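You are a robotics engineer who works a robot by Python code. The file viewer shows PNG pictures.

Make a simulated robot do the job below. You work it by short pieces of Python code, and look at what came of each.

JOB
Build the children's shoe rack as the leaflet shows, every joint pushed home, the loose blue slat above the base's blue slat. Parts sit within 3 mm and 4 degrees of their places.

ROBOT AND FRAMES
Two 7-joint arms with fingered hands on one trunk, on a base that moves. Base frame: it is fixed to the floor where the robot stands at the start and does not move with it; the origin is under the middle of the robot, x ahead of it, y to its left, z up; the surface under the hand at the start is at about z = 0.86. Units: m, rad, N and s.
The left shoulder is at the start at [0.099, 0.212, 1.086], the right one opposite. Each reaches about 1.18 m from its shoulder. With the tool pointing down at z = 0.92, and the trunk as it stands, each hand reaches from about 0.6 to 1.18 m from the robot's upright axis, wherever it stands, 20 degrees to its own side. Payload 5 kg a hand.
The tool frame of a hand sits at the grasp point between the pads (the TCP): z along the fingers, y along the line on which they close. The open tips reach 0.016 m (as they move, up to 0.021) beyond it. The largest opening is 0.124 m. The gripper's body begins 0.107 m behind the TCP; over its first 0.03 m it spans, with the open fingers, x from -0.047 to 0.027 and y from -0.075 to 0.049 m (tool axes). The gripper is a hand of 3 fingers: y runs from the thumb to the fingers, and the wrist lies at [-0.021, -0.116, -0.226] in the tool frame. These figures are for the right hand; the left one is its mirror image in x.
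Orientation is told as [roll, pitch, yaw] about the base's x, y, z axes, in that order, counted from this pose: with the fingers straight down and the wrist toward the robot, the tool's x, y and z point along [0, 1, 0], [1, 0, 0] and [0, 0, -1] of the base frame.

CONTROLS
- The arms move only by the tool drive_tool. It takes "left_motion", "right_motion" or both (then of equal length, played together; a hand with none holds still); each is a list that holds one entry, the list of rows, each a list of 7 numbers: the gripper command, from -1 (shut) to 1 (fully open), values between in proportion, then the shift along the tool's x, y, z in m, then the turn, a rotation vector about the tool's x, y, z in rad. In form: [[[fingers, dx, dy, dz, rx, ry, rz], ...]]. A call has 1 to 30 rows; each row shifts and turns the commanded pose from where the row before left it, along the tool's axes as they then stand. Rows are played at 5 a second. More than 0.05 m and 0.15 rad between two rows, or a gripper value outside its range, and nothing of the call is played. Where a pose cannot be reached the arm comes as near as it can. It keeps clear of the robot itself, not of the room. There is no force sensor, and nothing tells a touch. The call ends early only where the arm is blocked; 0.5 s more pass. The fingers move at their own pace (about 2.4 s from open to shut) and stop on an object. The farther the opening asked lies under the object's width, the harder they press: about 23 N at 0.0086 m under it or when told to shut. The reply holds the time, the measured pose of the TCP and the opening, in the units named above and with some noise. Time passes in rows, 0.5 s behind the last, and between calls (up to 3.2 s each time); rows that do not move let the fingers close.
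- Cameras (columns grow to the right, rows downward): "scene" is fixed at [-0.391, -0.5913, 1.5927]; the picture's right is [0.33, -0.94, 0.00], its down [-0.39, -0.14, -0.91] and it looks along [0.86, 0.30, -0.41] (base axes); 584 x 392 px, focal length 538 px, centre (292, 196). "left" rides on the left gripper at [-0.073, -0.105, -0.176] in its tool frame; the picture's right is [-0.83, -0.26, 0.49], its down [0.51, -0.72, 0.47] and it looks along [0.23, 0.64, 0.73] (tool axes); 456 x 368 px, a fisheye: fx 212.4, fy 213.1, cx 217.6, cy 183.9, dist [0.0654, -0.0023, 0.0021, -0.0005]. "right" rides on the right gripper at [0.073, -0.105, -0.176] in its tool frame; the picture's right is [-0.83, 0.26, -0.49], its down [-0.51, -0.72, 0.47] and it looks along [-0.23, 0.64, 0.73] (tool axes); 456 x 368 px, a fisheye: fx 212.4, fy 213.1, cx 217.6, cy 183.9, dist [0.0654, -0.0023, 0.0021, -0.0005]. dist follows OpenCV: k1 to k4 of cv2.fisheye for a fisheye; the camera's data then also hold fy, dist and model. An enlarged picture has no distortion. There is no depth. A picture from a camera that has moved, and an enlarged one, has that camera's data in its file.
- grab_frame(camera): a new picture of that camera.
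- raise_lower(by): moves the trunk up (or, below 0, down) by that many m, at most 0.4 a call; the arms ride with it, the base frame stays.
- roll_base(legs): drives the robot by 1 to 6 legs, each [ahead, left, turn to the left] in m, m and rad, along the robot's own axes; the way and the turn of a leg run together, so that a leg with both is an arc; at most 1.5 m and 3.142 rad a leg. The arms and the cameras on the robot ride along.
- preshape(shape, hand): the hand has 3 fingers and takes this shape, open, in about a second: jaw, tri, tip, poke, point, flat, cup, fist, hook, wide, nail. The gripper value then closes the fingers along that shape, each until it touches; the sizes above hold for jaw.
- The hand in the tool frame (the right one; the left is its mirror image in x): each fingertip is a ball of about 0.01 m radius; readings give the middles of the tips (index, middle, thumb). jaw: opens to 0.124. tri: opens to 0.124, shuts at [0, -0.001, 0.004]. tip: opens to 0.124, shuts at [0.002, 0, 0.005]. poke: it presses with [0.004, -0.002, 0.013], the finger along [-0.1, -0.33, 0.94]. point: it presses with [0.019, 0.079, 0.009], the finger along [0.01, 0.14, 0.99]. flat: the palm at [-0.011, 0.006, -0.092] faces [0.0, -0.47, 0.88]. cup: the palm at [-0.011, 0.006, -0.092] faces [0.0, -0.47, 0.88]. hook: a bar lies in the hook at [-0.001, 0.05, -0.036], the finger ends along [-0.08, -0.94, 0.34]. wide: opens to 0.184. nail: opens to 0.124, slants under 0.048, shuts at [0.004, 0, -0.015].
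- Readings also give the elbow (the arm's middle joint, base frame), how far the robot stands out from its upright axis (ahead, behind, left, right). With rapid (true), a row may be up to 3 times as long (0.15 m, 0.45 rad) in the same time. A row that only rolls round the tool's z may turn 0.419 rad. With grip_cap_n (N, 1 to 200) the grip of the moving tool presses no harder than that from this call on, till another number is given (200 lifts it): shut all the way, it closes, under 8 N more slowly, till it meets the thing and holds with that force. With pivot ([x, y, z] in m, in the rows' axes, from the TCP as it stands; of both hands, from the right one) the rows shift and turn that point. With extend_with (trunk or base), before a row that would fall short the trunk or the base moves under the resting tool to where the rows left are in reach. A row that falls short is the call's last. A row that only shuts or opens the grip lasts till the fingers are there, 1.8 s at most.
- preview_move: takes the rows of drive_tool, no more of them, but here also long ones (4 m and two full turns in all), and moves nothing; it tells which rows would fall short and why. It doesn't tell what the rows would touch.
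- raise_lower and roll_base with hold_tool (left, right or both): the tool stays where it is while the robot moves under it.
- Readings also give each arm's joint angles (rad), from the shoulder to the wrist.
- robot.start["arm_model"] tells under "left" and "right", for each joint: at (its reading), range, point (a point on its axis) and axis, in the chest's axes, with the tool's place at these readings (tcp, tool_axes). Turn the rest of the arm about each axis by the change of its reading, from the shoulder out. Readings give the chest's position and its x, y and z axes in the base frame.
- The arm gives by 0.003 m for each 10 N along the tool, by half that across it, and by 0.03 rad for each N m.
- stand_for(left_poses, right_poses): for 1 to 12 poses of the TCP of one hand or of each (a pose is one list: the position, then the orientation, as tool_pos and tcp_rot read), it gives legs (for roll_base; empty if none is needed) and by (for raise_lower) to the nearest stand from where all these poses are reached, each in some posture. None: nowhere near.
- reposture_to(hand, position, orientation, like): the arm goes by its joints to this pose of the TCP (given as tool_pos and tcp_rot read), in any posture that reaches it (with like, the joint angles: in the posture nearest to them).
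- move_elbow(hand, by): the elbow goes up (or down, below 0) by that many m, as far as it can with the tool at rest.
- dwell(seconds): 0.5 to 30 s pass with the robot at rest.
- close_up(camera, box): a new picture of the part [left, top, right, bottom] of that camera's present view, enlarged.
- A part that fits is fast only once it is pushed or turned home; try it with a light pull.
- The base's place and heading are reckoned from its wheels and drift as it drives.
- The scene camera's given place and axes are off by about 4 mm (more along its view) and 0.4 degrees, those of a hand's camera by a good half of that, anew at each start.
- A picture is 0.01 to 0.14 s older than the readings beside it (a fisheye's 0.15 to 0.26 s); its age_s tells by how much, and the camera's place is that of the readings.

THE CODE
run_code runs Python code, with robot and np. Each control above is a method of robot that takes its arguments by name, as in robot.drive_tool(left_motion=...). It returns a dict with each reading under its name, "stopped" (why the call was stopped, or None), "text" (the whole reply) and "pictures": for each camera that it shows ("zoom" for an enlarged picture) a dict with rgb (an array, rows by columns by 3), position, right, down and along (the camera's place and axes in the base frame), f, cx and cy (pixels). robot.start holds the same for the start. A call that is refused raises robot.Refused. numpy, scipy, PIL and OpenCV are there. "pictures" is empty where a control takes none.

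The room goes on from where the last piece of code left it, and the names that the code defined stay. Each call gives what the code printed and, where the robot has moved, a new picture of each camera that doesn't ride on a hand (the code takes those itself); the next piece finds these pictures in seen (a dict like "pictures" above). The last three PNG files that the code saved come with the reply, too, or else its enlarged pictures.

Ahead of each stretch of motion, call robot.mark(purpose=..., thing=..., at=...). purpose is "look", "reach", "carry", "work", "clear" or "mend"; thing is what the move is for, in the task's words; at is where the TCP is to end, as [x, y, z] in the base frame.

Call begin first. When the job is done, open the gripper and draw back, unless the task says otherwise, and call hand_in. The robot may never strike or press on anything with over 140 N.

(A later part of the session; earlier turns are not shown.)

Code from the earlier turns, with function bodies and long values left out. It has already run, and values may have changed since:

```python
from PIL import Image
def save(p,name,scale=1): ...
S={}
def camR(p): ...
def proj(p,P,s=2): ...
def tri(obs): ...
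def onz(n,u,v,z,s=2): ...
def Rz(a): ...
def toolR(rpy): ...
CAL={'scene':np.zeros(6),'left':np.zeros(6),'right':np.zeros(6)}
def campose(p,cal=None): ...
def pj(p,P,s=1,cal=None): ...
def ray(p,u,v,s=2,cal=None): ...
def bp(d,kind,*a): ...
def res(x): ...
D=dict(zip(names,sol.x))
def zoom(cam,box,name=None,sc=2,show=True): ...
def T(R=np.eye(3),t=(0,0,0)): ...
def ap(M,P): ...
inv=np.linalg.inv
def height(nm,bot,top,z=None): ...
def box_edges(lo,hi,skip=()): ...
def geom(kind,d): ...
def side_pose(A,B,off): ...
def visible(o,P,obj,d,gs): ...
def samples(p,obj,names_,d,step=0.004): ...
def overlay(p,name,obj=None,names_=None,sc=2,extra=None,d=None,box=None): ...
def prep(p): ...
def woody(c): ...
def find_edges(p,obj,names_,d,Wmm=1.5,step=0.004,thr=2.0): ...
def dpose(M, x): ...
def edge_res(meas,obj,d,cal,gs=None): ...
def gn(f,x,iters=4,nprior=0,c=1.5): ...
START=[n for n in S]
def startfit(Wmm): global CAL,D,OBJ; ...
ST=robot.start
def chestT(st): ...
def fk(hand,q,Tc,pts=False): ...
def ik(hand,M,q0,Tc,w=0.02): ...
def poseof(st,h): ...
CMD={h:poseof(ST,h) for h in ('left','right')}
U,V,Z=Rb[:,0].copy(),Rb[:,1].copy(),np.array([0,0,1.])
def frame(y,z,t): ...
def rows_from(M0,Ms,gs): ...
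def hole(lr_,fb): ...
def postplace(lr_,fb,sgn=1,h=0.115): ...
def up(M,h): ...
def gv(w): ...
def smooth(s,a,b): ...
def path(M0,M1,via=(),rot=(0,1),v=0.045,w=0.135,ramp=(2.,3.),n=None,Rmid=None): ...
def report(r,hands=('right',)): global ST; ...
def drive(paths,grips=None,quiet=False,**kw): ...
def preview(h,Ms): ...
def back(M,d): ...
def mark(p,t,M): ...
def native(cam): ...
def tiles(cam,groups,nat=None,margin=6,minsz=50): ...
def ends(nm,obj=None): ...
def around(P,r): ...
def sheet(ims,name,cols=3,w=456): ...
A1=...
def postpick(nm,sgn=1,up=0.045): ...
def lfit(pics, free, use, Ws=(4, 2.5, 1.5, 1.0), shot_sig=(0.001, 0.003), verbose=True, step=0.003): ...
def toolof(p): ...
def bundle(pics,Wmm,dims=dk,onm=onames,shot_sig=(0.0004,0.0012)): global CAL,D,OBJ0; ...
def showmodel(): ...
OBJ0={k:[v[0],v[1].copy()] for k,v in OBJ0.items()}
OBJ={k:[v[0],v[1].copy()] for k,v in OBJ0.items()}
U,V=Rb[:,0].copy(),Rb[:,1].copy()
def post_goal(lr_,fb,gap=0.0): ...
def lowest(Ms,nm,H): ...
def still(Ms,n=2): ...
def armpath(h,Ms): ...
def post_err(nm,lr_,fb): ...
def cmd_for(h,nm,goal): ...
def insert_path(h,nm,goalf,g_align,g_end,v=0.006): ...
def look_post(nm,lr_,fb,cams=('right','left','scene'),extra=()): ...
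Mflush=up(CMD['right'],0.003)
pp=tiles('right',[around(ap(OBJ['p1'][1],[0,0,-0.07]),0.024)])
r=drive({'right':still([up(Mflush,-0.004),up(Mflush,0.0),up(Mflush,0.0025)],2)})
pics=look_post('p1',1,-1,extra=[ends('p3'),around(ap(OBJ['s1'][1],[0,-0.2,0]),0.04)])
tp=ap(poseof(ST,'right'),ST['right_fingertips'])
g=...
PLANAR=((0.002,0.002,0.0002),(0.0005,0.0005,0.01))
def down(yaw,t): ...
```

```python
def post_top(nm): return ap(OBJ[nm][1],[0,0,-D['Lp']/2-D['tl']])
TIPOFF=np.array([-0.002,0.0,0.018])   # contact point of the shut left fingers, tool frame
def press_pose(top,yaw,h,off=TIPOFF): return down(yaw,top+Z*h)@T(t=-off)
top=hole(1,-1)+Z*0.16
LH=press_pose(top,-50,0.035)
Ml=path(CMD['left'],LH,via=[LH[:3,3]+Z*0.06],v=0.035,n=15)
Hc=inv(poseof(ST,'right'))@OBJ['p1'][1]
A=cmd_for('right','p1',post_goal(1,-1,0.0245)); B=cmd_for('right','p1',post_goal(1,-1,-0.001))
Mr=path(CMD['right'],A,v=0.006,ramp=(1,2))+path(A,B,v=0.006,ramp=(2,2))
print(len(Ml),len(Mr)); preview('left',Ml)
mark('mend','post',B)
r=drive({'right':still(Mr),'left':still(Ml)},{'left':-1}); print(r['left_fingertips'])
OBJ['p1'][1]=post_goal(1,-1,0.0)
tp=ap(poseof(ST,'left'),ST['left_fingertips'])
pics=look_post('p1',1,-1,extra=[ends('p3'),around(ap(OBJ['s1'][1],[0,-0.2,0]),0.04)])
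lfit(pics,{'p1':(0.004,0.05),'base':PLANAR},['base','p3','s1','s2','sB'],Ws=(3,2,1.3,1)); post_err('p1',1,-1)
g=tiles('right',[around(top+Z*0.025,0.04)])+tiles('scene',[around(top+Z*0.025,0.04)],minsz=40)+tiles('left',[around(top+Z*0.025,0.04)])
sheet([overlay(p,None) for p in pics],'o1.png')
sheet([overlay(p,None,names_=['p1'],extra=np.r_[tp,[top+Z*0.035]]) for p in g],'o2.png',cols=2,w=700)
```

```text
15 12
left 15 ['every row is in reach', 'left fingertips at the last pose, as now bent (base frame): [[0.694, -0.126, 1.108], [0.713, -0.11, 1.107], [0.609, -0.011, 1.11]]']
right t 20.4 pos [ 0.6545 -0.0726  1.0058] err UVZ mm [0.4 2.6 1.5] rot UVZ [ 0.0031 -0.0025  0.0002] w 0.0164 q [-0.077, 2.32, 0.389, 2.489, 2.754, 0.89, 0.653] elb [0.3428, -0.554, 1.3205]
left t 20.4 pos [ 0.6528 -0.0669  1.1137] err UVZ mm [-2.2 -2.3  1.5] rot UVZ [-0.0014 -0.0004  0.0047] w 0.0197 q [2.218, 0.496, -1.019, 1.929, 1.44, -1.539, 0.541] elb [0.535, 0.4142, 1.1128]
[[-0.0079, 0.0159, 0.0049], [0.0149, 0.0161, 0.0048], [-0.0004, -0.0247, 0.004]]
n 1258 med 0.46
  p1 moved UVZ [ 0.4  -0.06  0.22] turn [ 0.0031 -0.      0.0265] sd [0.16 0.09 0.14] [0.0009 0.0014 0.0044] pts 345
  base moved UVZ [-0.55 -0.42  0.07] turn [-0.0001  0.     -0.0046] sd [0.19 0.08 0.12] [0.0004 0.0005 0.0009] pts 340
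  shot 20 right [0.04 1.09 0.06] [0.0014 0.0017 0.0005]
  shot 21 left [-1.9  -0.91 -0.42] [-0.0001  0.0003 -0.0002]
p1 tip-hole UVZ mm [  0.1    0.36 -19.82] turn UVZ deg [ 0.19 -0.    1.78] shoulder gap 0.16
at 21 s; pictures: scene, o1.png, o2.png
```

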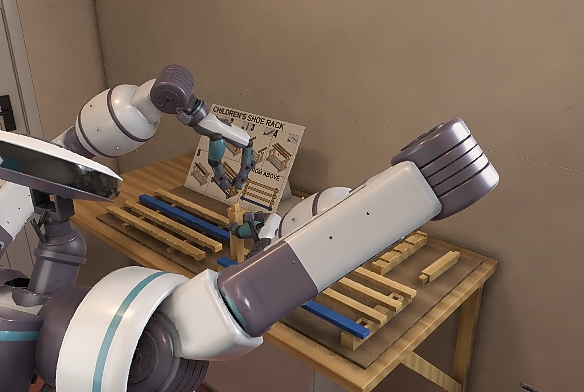

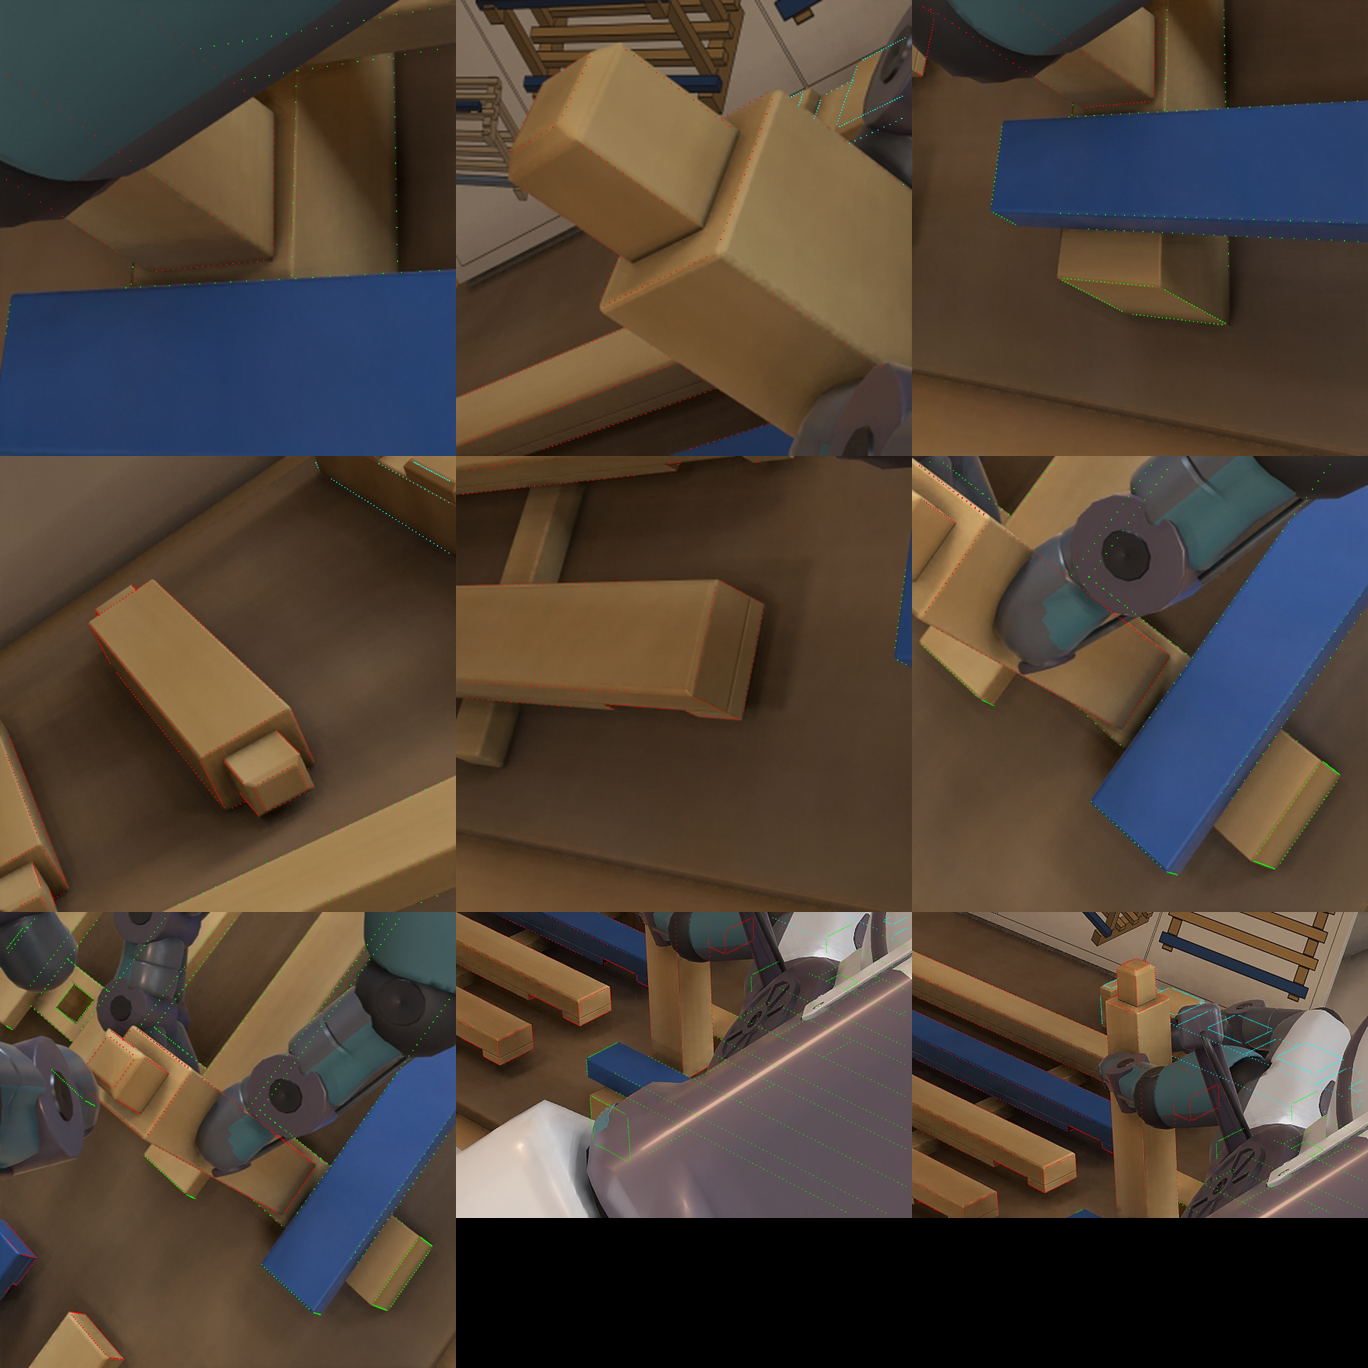

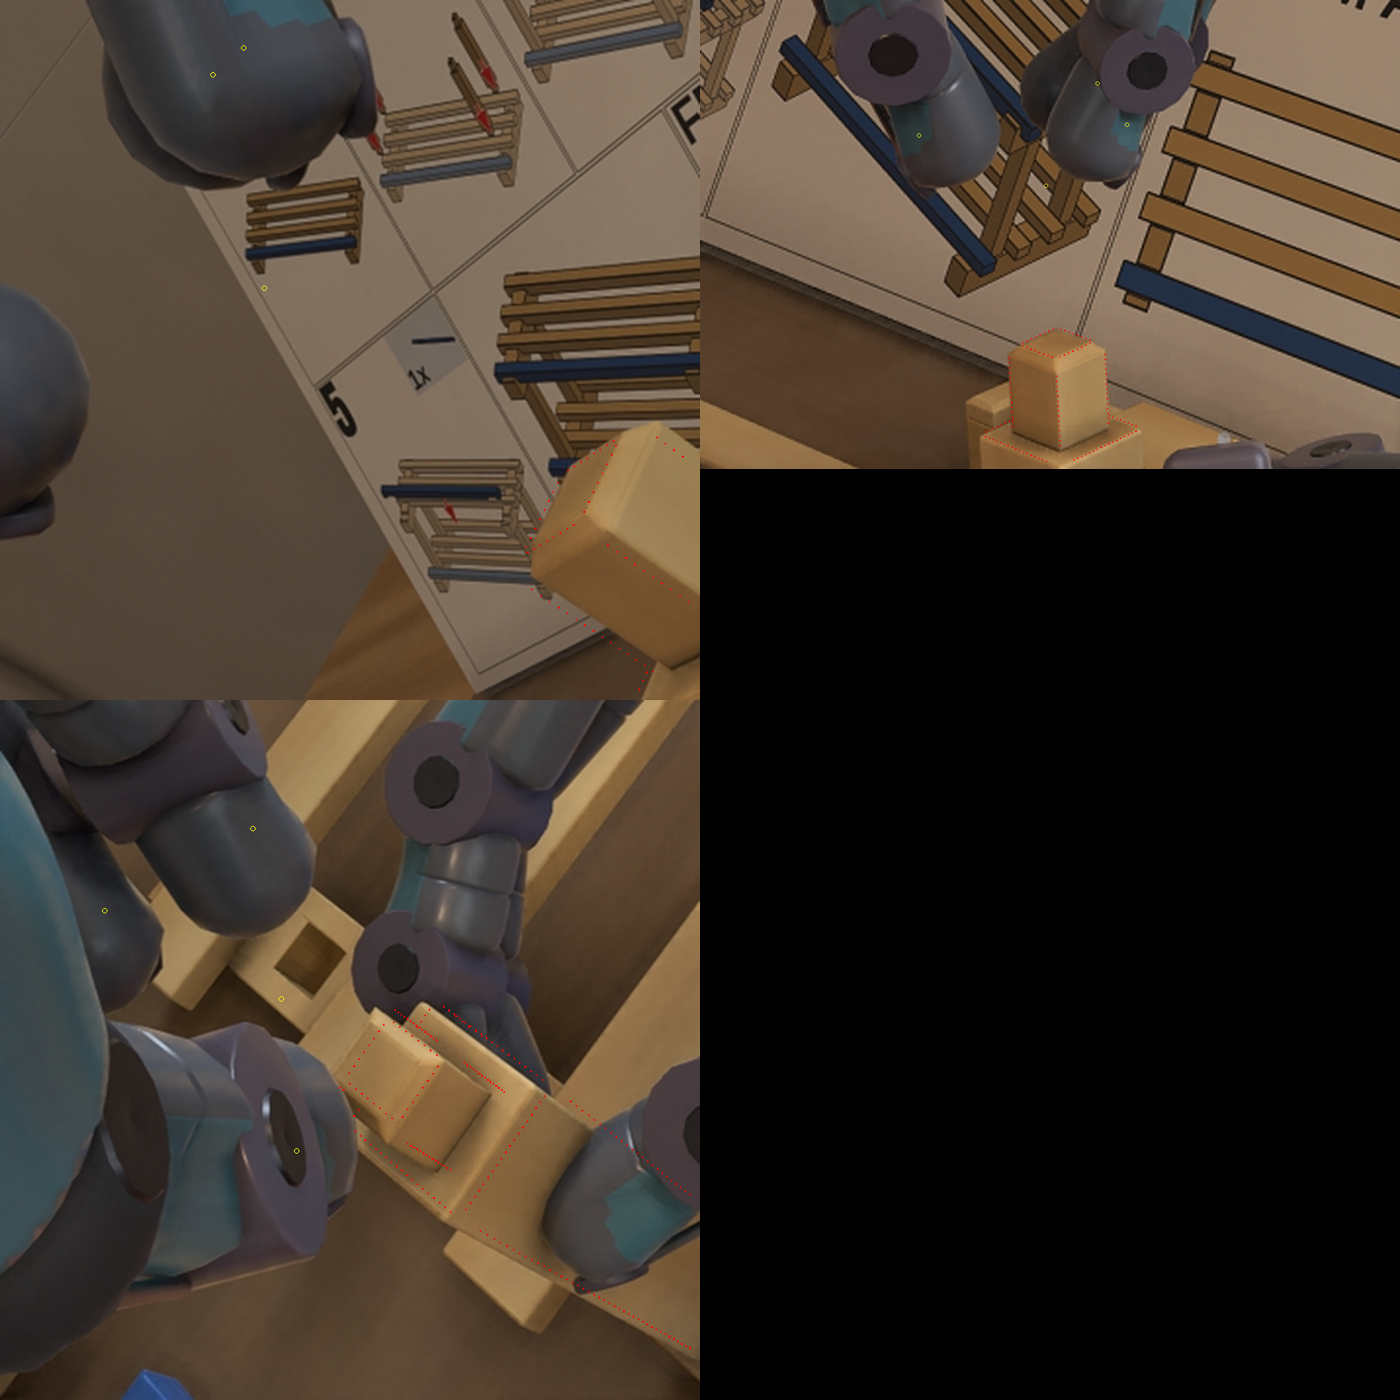

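```python
TIPOFF=np.array([-0.003,0.0,0.015])
top=post_top('p1'); print(top)
eL=poseof(ST,'left')[:3,3]-CMD['left'][:3,3]; eL[2]=0
A=press_pose(top-eL*0.7,-50,0.004); B=press_pose(top-eL*0.7,-50,-0.012)
Ml=path(CMD['left'],A,v=0.012,ramp=(1.5,1))+path(A,B,v=0.005,ramp=(0,1))
Rr=CMD['right'].copy(); Rr[:3,3]+=V*0.0018
mark('work','post',B)
r=drive({'left':still(Ml,1),'right':path(CMD['right'],Rr,n=4)}); print(r['left_fingertips'],r['right_fingertips'])
tp=ap(poseof(ST,'left'),ST['left_fingertips'])
g=tiles('right',[around(top,0.04)])+tiles('scene',[around(top,0.04),around(hole(1,-1),0.03)],minsz=40)+tiles('left',[around(top,0.04)])
sheet([overlay(p,None,names_=['p1'],extra=tp) for p in g],'o2.png',cols=2,w=700)
```

```text
[ 0.6544 -0.0674  1.0593]
left t 23.1 pos [ 0.6564 -0.0672  1.0717] err UVZ mm [-0.7 -2.5  6.4] rot UVZ [-0.0023 -0.0022  0.0037] w 0.0 q [2.173, 0.52, -1.054, 1.97, 1.396, -1.492, 0.546] elb [0.5306, 0.4217, 1.0894]
right t 23.1 pos [ 0.6548 -0.0737  1.0039] err UVZ mm [ 1.1 -0.1 -0.4] rot UVZ [ 0.003  -0.0035 -0.0018] w 0.0159 q [-0.07, 2.323, 0.391, 2.491, 2.761, 0.89, 0.653] elb [0.3442, -0.5505, 1.3194]
[[-0.0093, 0.0049, 0.0061], [0.0145, 0.0018, 0.0031], [0.0, -0.0059, 0.0031]] [[0.0083, 0.0148, 0.005], [-0.0146, 0.0174, 0.0037], [-0.0004, -0.016, 0.003]]
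at 23 s; pictures: scene, o2.png
```

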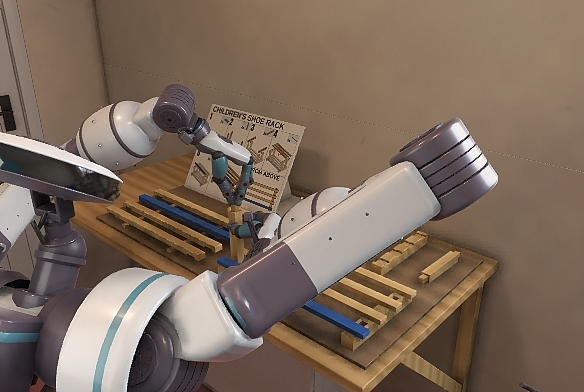

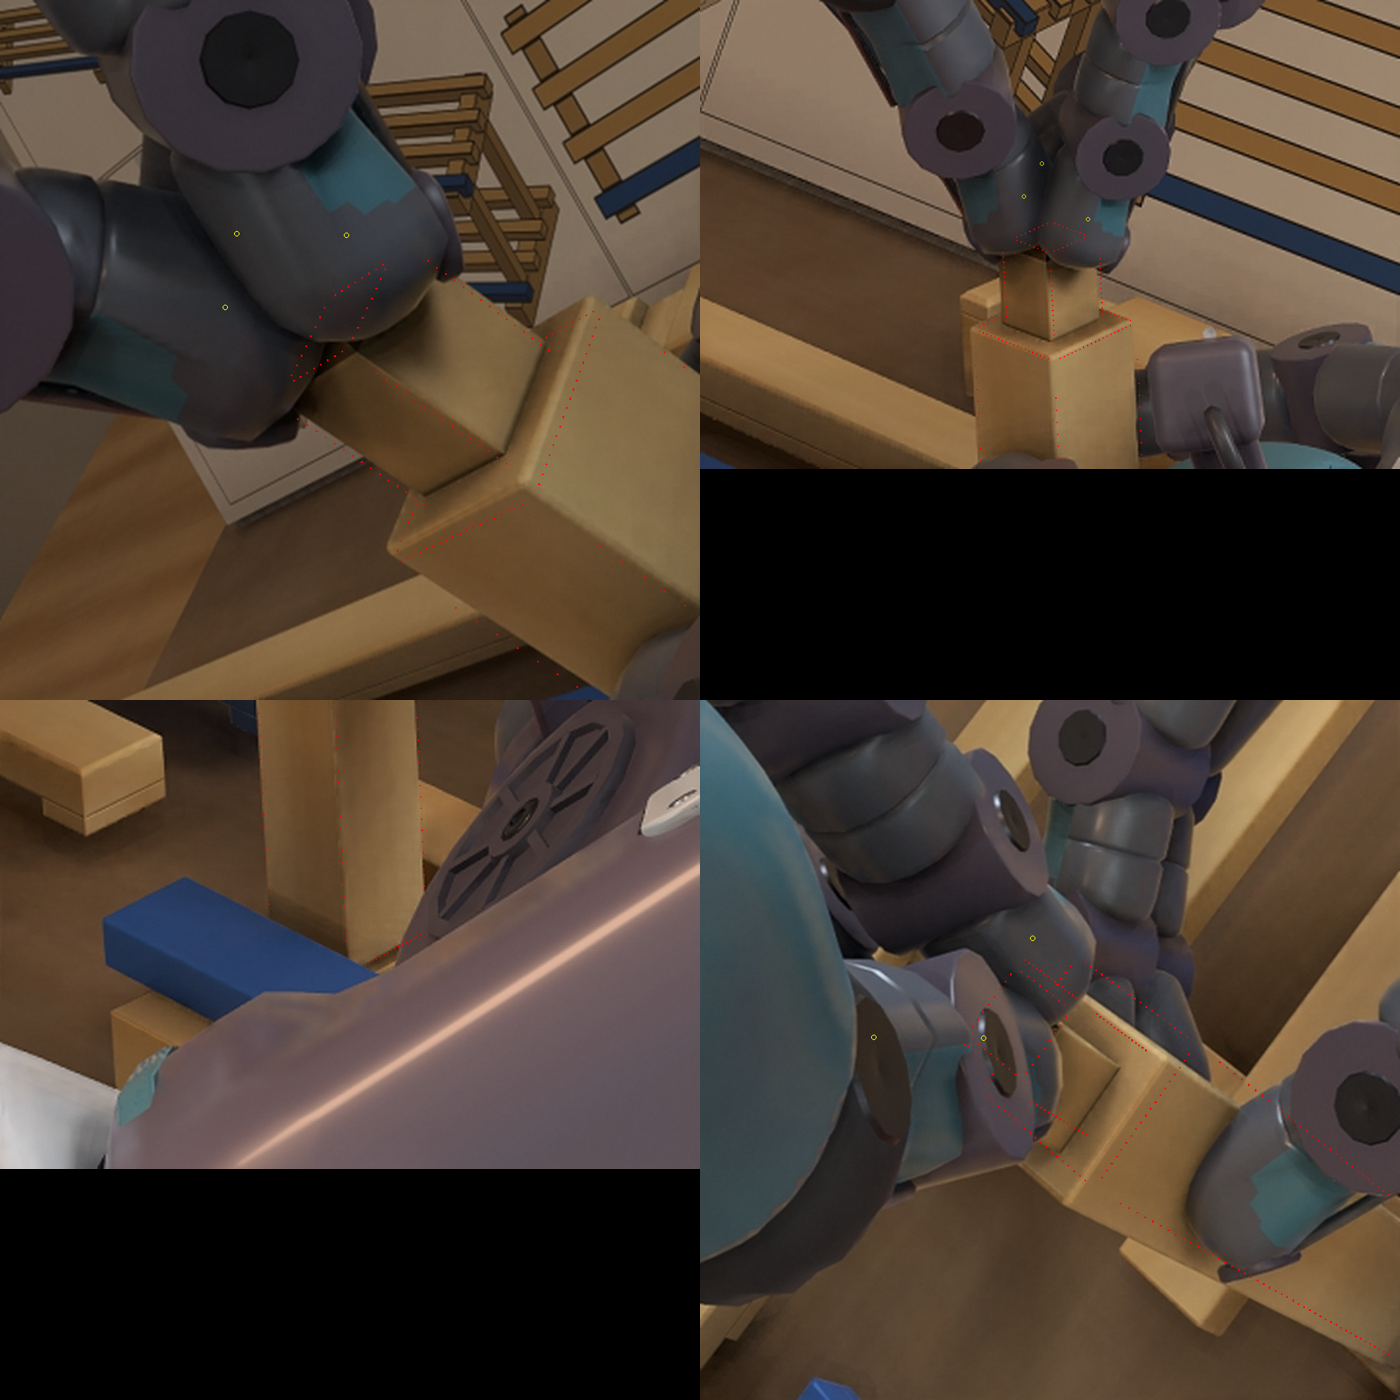

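```python
B=up(CMD['left'],-0.008)
mark('work','post',B)
r=drive({'left':still(path(CMD['left'],B,v=0.004,ramp=(1,1)),1)}); print(r['left_fingertips'])
g=tiles('scene',[around(top,0.04)],minsz=40)
Lup=press_pose(top,-50,0.03)
Ml=path(CMD['left'],Lup,v=0.02,ramp=(1.5,2))
R0_=CMD['right'].copy()
mark('work','post',up(R0_,0.005))
r=drive({'left':Ml,'right':[R0_]*(len(Ml)-1)+still([up(R0_,0.0025),up(R0_,0.005)],2)}); print(r['right_fingertips'])
pics=look_post('p1',1,-1,extra=[ends('p3'),around(ap(OBJ['s1'][1],[0,-0.2,0]),0.04)])
Bk=OBJ['base'][1].copy()
OBJ['p1'][1]=up(OBJ['p1'][1],0.002)
lfit(pics,{'p1':(0.004,0.05),'base':((0.002,0.002,0.003),(0.02,0.02,0.01))},['base','p3','s1','s2','sB'],Ws=(4,3,2,1.3,1)); post_err('p1',1,-1); print(hole(1,-1))
sheet([overlay(p,None) for p in pics+g],'o1.png')
```

```text
left t 24.5 pos [ 0.655  -0.0662  1.0699] err UVZ mm [-2.4 -2.1 12.6] rot UVZ [-0.0041 -0.0057  0.0037] w 0.0 q [2.169, 0.522, -1.052, 1.974, 1.393, -1.491, 0.546] elb [0.5292, 0.423, 1.0847]
[[-0.0086, 0.0063, 0.0051], [0.0153, 0.0026, 0.0027], [0.0006, -0.0039, 0.0017]]
left t 26.5 pos [ 0.655  -0.0671  1.1079] err UVZ mm [-0.5 -1.3  0.6] rot UVZ [-0.0032 -0.0017  0.0037] w 0.0 q [2.213, 0.501, -1.03, 1.934, 1.436, -1.527, 0.541] elb [0.5322, 0.4147, 1.1125]
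right t 26.5 pos [ 0.6523 -0.073   1.0097] err UVZ mm [-1.5 -0.4  0.4] rot UVZ [ 0.0021 -0.0025  0.0012] w 0.0169 q [-0.07, 2.323, 0.391, 2.489, 2.763, 0.885, 0.654] elb [0.3433, -0.5534, 1.3233]
[[0.008, 0.0155, 0.0046], [-0.016, 0.0154, 0.0027], [-0.0003, -0.0182, 0.003]]
n 1265 med 0.48
  p1 moved UVZ [-0.96  0.68  2.82] turn [-0.0127  0.0096 -0.0207] sd [0.18 0.1  0.14] [0.0009 0.0014 0.0042] pts 361
  base moved UVZ [-0.96  0.34  0.07] turn [-0.0011  0.001   0.0044] sd [0.24 0.08 0.26] [0.0015 0.0019 0.0012] pts 339
  shot 30 right [-1.38  0.78 -0.44] [0.0004 0.0005 0.0006]
  shot 31 left [-1.4  -0.29 -0.54] [-0.0021  0.0009 -0.0001]
p1 tip-hole UVZ mm [  0.03  -0.2  -14.92] turn UVZ deg [-0.47  0.5   0.34] shoulder gap 5.07
[ 0.6528 -0.0664  0.8992]
at 27 s; pictures: scene, o1.png
```

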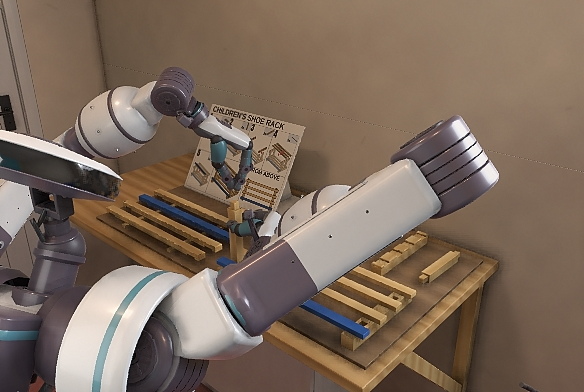

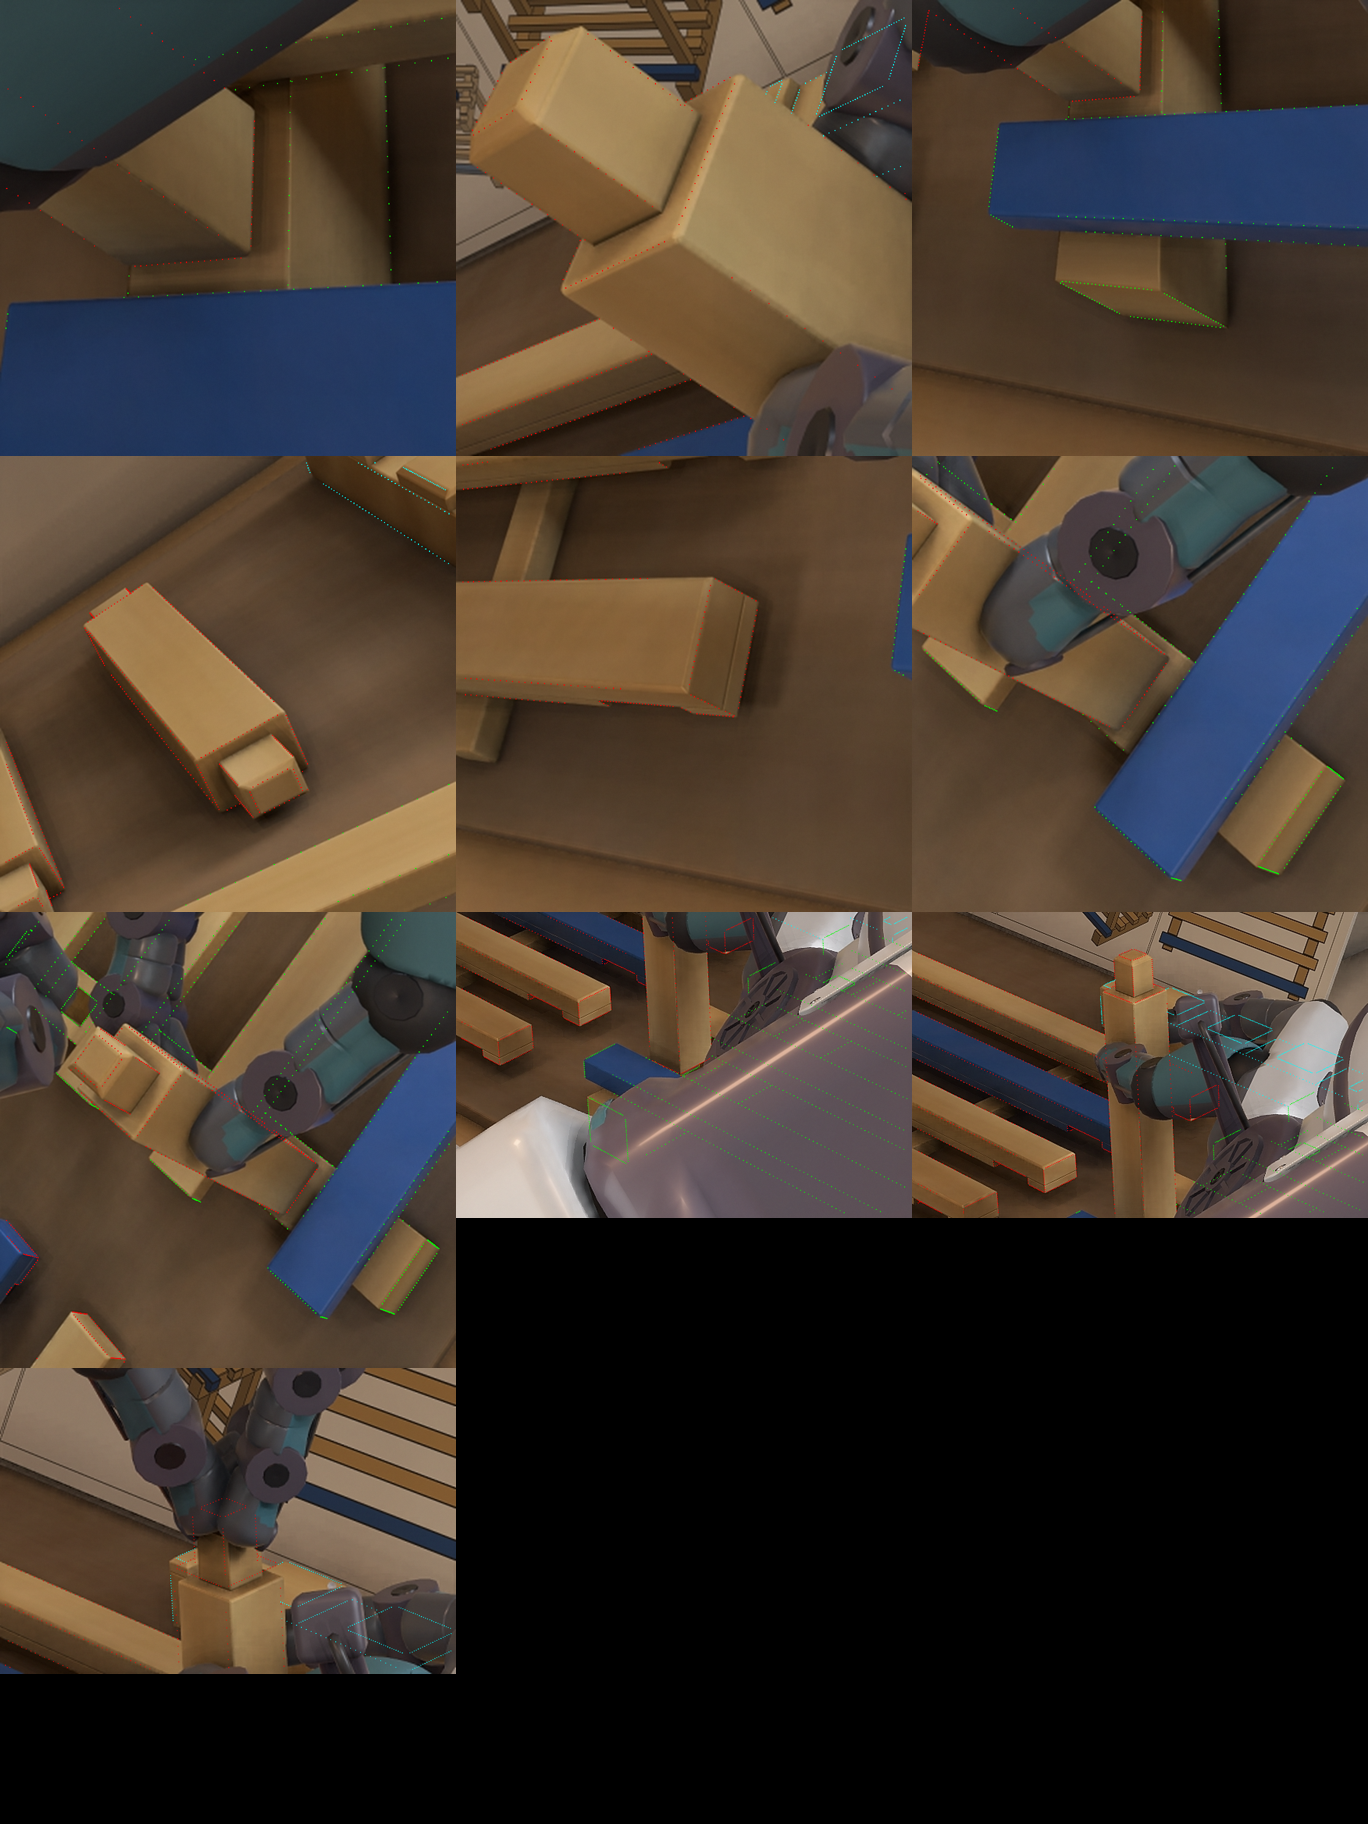

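```python
zoom('scene',[222,115,246,139],'t1',show=False); zoom('scene',[240,112,264,136],'t2',show=False)
Lf=native('left'); save(Lf,'o2.png',2)
Rf=native('right')
sheet([Image.fromarray(S[n]['rgb']) for n in ('t1','t2')],'o1.png',cols=2,w=700)
# separate tenon sizes at the two ends, from the start pictures
_geom=geom
def geom2(kind,d):
    if kind!='post': return _geom(kind,d)
    Bx=[];E=[]; a=d['a']/2;L=d['Lp']/2
    Bx.append(((-a,-a,-L),(a,a,L)));E+=box_edges((-a,-a,-L),(a,a,L))
    for s,k in ((1,'A'),(-1,'B')):
        tx=d['tx'+k]/2;ty=d['ty'+k]/2;l=d['tl'+k]; c=d['ch']; zs=sorted([s*L,s*(L+l-c)])
        Bx.append(((-tx,-ty,zs[0]),(tx,ty,zs[1])));E+=box_edges((-tx,-ty,zs[0]),(tx,ty,zs[1]),[(2,0),(2,1)])
        q=[np.array([i*(tx-c),j*(ty-c),s*(L+l)]) for i,j in [(-1,-1),(1,-1),(1,1),(-1,1)]]; E.extend([(q[i],q[(i+1)%4]) for i in range(4)])
    return np.array(Bx,float),np.array(E,float)
geom=geom2
try:
    for nm in ('p1','p2','p3','p4'):
        ks=['txA','tyA','tlA','txB','tyB','tlB','Lp']; d0=dict(D,txA=.014,tyA=.014,tlA=.02,txB=.014,tyB=.014,tlB=.02)
        meas=sum([find_edges(p,OBJ0,[nm],d0,1.2,step=0.002) for p in [S[n] for n in START]+A1],[])
        f=lambda x:edge_res(meas,OBJ0,dict(d0,**{k:d0[k]+v for k,v in zip(ks,x)}),CAL)
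        x,r,C=gn(f,np.zeros(7),3); print(nm,{k:round(float(d0[k]+v)*1000,1) for k,v in zip(ks,x)})
finally: geom=_geom
```

```text
p1 {'txA': 13.5, 'tyA': 14.0, 'tlA': 20.2, 'txB': 13.3, 'tyB': 14.0, 'tlB': 19.9, 'Lp': 139.9}
p2 {'txA': 13.4, 'tyA': 14.1, 'tlA': 20.4, 'txB': 13.3, 'tyB': 14.0, 'tlB': 20.0, 'Lp': 139.8}
p3 {'txA': 13.4, 'tyA': 13.9, 'tlA': 20.3, 'txB': 13.3, 'tyB': 14.0, 'tlB': 20.0, 'Lp': 139.8}
p4 {'txA': 13.4, 'tyA': 13.8, 'tlA': 20.2, 'txB': 13.6, 'tyB': 13.9, 'tlB': 19.9, 'Lp': 139.8}
at 27 s; pictures: o2.png, o1.png
```

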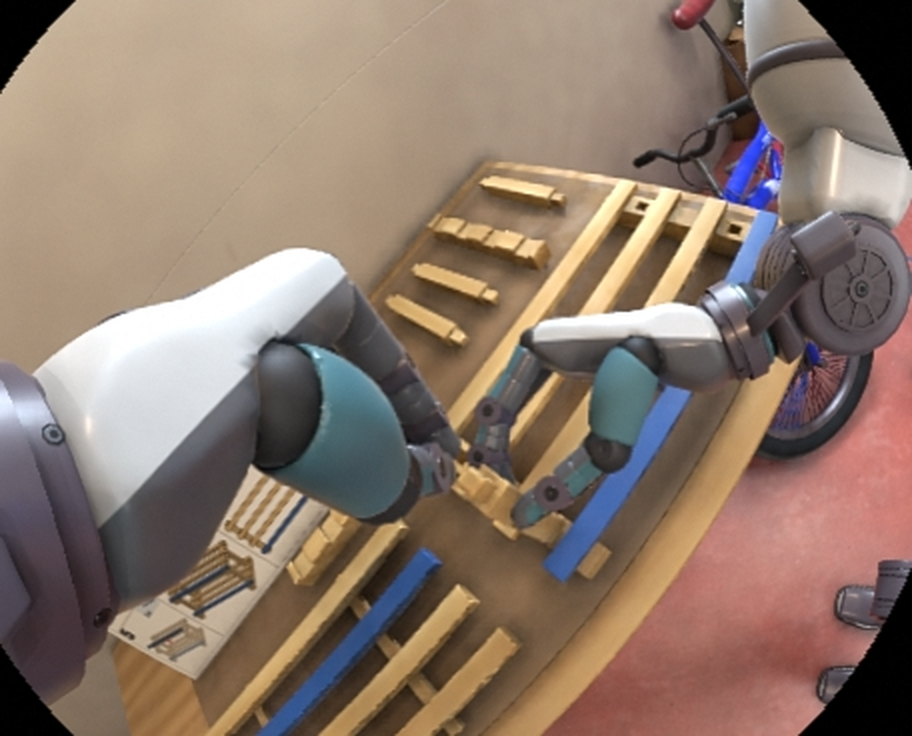

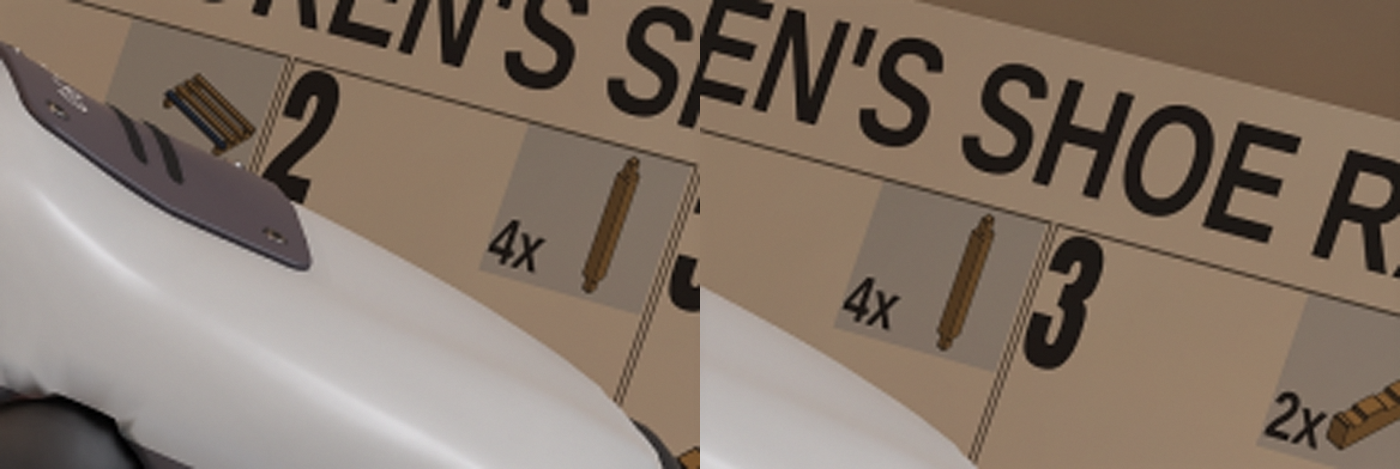

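```python
Bm=OBJ['base'][1]; yawb=np.arctan2(Bm[1,0],Bm[0,0]); OBJ['base'][1]=T(Rz(yawb),[Bm[0,3],Bm[1,3],D['z0']])
A=cmd_for('right','p1',post_goal(1,-1,0.042)); A2_=cmd_for('right','p1',post_goal(1,-1,0.024)); B=cmd_for('right','p1',post_goal(1,-1,-0.001))
Mr=path(CMD['right'],A,v=0.012,ramp=(1.5,2))+path(A,A2_,v=0.012,ramp=(1.5,1))+path(A2_,B,v=0.006,ramp=(0,2))
top=hole(1,-1)+Z*0.16+U*0.001+V*0.0015
La=press_pose(top,-50,0.062); Lb=press_pose(top,-50,0.012)
m1=path(CMD['left'],La,v=0.014,ramp=(1,2)); Ml=m1+[La]*2+path(La,Lb,v=0.01,ramp=(2,1),n=len(Mr)-len(m1)-2)
Ml=Ml; print(len(Mr),len(Ml))
gap=[(l@T(t=TIPOFF))[2,3]-((Mr[min(i,len(Mr)-1)]@inv(CMD['right'])@OBJ['p1'][1])@T(t=[0,0,-0.09]))[2,3] for i,l in enumerate(Ml)]; print(np.round(gap,3))
assert min(gap)>0.008
mark('mend','post',B)
r=drive({'right':Mr,'left':Ml})
Lc=press_pose(top,-50,-0.029)
mark('work','post',Lc)
Ml=path(Lb,Lc,v=0.006,ramp=(1,2))
r=drive({'right':[CMD['right']],'left':still(Ml,3)},{'right':gv(0.036)}); print(r['left_fingertips'])
OBJ['p1'][1]=post_goal(1,-1,0.0)
pics=look_post('p1',1,-1,extra=[ends('p3'),around(ap(OBJ['s1'][1],[0,-0.2,0]),0.04)])
lfit(pics,{'p1':(0.004,0.05),'base':PLANAR},['base','p3','s1','s2','sB'],Ws=(3,2,1.3,1)); post_err('p1',1,-1)
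sheet([overlay(p,None) for p in pics],'o1.png')
```

```text
14 14
[0.031 0.032 0.031 0.026 0.023 0.026 0.034 0.033 0.031 0.028 0.025 0.023 0.019 0.016]
right t 29.8 pos [ 0.6531 -0.0731  1.0043] err UVZ mm [0.6 0.8 1.1] rot UVZ [ 0.0014 -0.0013  0.0061] w 0.0159 q [-0.089, 2.318, 0.396, 2.492, 2.745, 0.906, 0.649] elb [0.3465, -0.5509, 1.3167]
left t 29.8 pos [ 0.6559 -0.0659  1.0903] err UVZ mm [ 0.7 -1.6  1.1] rot UVZ [-0.0023 -0.0022  0.0037] w 0.0 q [2.194, 0.515, -1.038, 1.955, 1.419, -1.513, 0.543] elb [0.5302, 0.4209, 1.0985]
right t 33.4 pos [ 0.6522 -0.073   1.0022] err UVZ mm [-0.3  0.6 -1. ] rot UVZ [-0.0006 -0.0012  0.0081] w 0.0349 q [-0.099, 2.32, 0.398, 2.484, 2.738, 0.904, 0.653] elb [0.3486, -0.5519, 1.3164]
left t 33.4 pos [ 0.6532 -0.0662  1.0679] err UVZ mm [-1.6 -2.9 19.7] rot UVZ [-0.0057 -0.0173  0.0057] w 0.0 q [2.154, 0.529, -1.047, 1.99, 1.375, -1.485, 0.552] elb [0.527, 0.4246, 1.0828]
[[-0.0096, 0.0029, 0.0056], [0.0161, 0.0042, 0.004], [0.0034, -0.0017, 0.0014]]
n 914 med 0.49
  p1 moved UVZ [ 1.73 -0.59  1.78] turn [ 0.0143 -0.0122 -0.0614] sd [0.24 0.13 0.2 ] [0.0013 0.002  0.0048] pts 221
  base moved UVZ [0.94 1.15 0.28] turn [ 0.0001 -0.0001  0.0026] sd [0.28 0.11 0.14] [0.0005 0.0005 0.0013] pts 146
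  shot 33 right [-2.87  0.04  1.33] [ 0.0001  0.0003 -0.0016]
  shot 34 left [ 1.37 -0.37 -2.53] [-0.0055  0.0019  0.0033]
p1 tip-hole UVZ mm [  2.42  -0.33 -18.47] turn UVZ deg [ 0.81 -0.69 -3.67] shoulder gap 1.51
at 33 s; pictures: scene, o1.png
```

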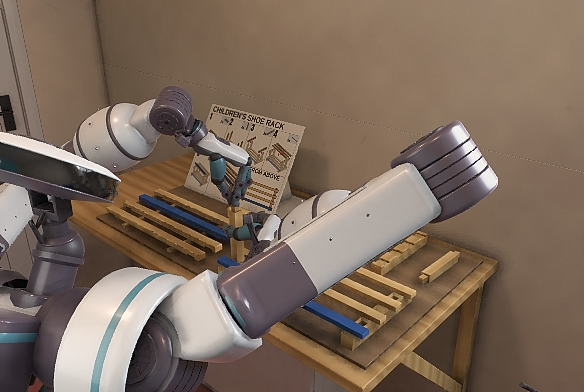

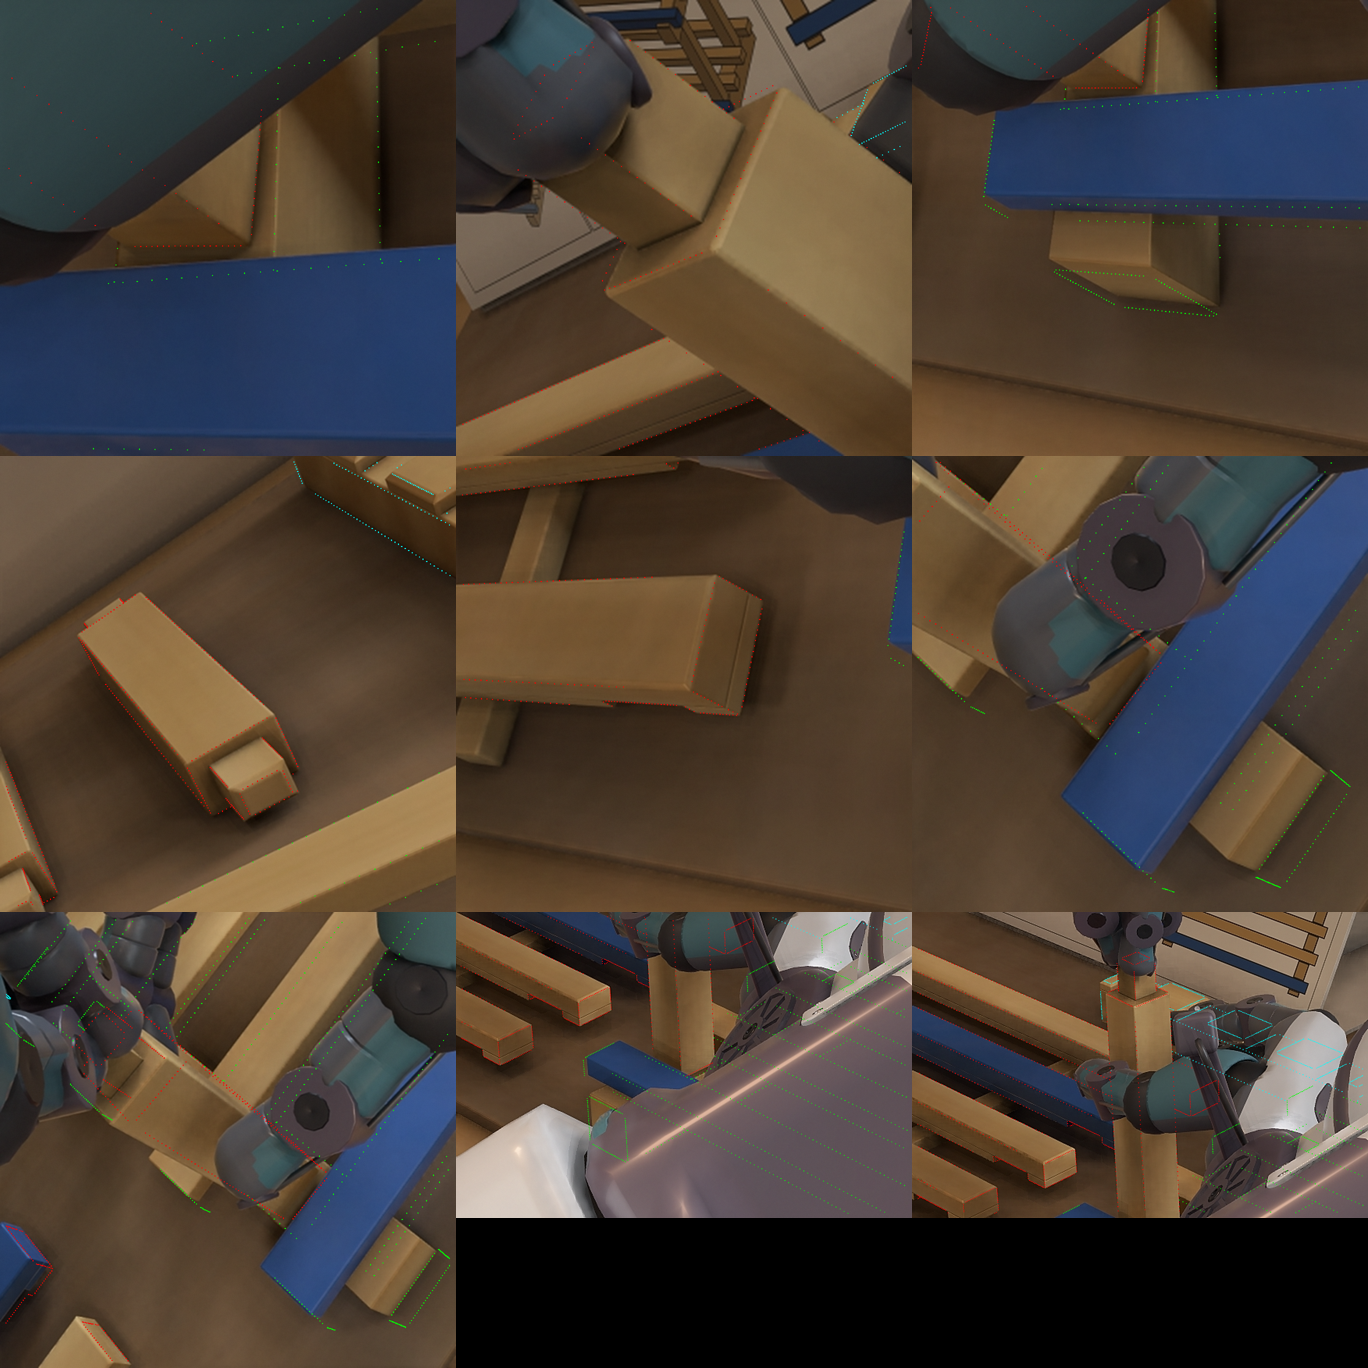

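```python
OBJ['base'][1]=dpose(OBJ['base'][1],np.r_[U*0.0025,0,0,-0.003]); OBJ['p1'][1]=post_goal(1,-1,0.0)
lfit(pics,{'p1':(0.004,0.05),'base':((0.004,0.004,0.0002),(0.0005,0.0005,0.02))},['base','p3','s1','s2','sB'],Ws=(5,3,2,1.3,1),shot_sig=(0.002,0.006)); post_err('p1',1,-1); print(hole(1,-1))
sheet([overlay(p,None) for p in pics],'o1.png')
Lup=press_pose(top,-50,0.025)
mark('clear','post',Lup)
r=drive({'left':still(path(CMD['left'],Lup,v=0.02,ramp=(1.5,2)),1)})
pics=look_post('p1',1,-1,extra=[ends('p3'),around(ap(OBJ['s1'][1],[0,-0.2,0]),0.04)])
lfit(pics,{'p1':(0.004,0.05),'base':PLANAR},['base','p3','s1','s2','sB'],Ws=(4,3,2,1.3,1)); post_err('p1',1,-1); print(hole(1,-1))
sheet([overlay(p,None) for p in pics],'o2.png')
```

```text
n 1140 med 0.52
  p1 moved UVZ [-0.04  1.31 -0.61] turn [0.0025 0.0098 0.0286] sd [0.27 0.13 0.2 ] [0.0015 0.0034 0.0058] pts 197
  base moved UVZ [-1.89 -0.59 -0.15] turn [-0.0002 -0.0003 -0.0067] sd [0.21 0.09 0.12] [0.0004 0.0005 0.0009] pts 388
  shot 33 right [-2.64 -0.66  1.73] [ 0.0009  0.0013 -0.0005]
  shot 34 left [-3.9  -0.97 -2.93] [-0.0006 -0.0028  0.0032]
p1 tip-hole UVZ mm [ -0.29   1.7  -20.37] turn UVZ deg [0.16 0.58 2.02] shoulder gap -0.39
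[ 0.6559 -0.0666  0.8993]
left t 35.1 pos [ 0.6549 -0.0645  1.1021] err UVZ mm [-0.7 -0.7 -0.1] rot UVZ [-0.0027 -0.0008  0.0057] w 0.0 q [2.206, 0.506, -1.028, 1.941, 1.431, -1.525, 0.539] elb [0.5327, 0.4162, 1.1085]
n 1218 med 0.49
  p1 moved UVZ [ 0.18 -1.02  0.62] turn [-0.0023 -0.0112 -0.0924] sd [0.17 0.09 0.13] [0.001  0.0014 0.0037] pts 334
  base moved UVZ [ 0.32  0.35 -0.03] turn [-0.0001 -0.0002 -0.0011] sd [0.2  0.08 0.11] [0.0004 0.0005 0.0009] pts 334
  shot 36 right [-0.15  0.74 -0.59] [-0.0014  0.0016 -0.001 ]
  shot 37 left [-0.13 -2.25 -1.59] [0.0023 0.0012 0.0007]
p1 tip-hole UVZ mm [  0.37   0.09 -19.7 ] turn UVZ deg [ 0.05 -0.06 -3.21] shoulder gap 0.29
[ 0.6565 -0.0664  0.8992]
at 35 s; pictures: scene, o1.png, o2.png
```

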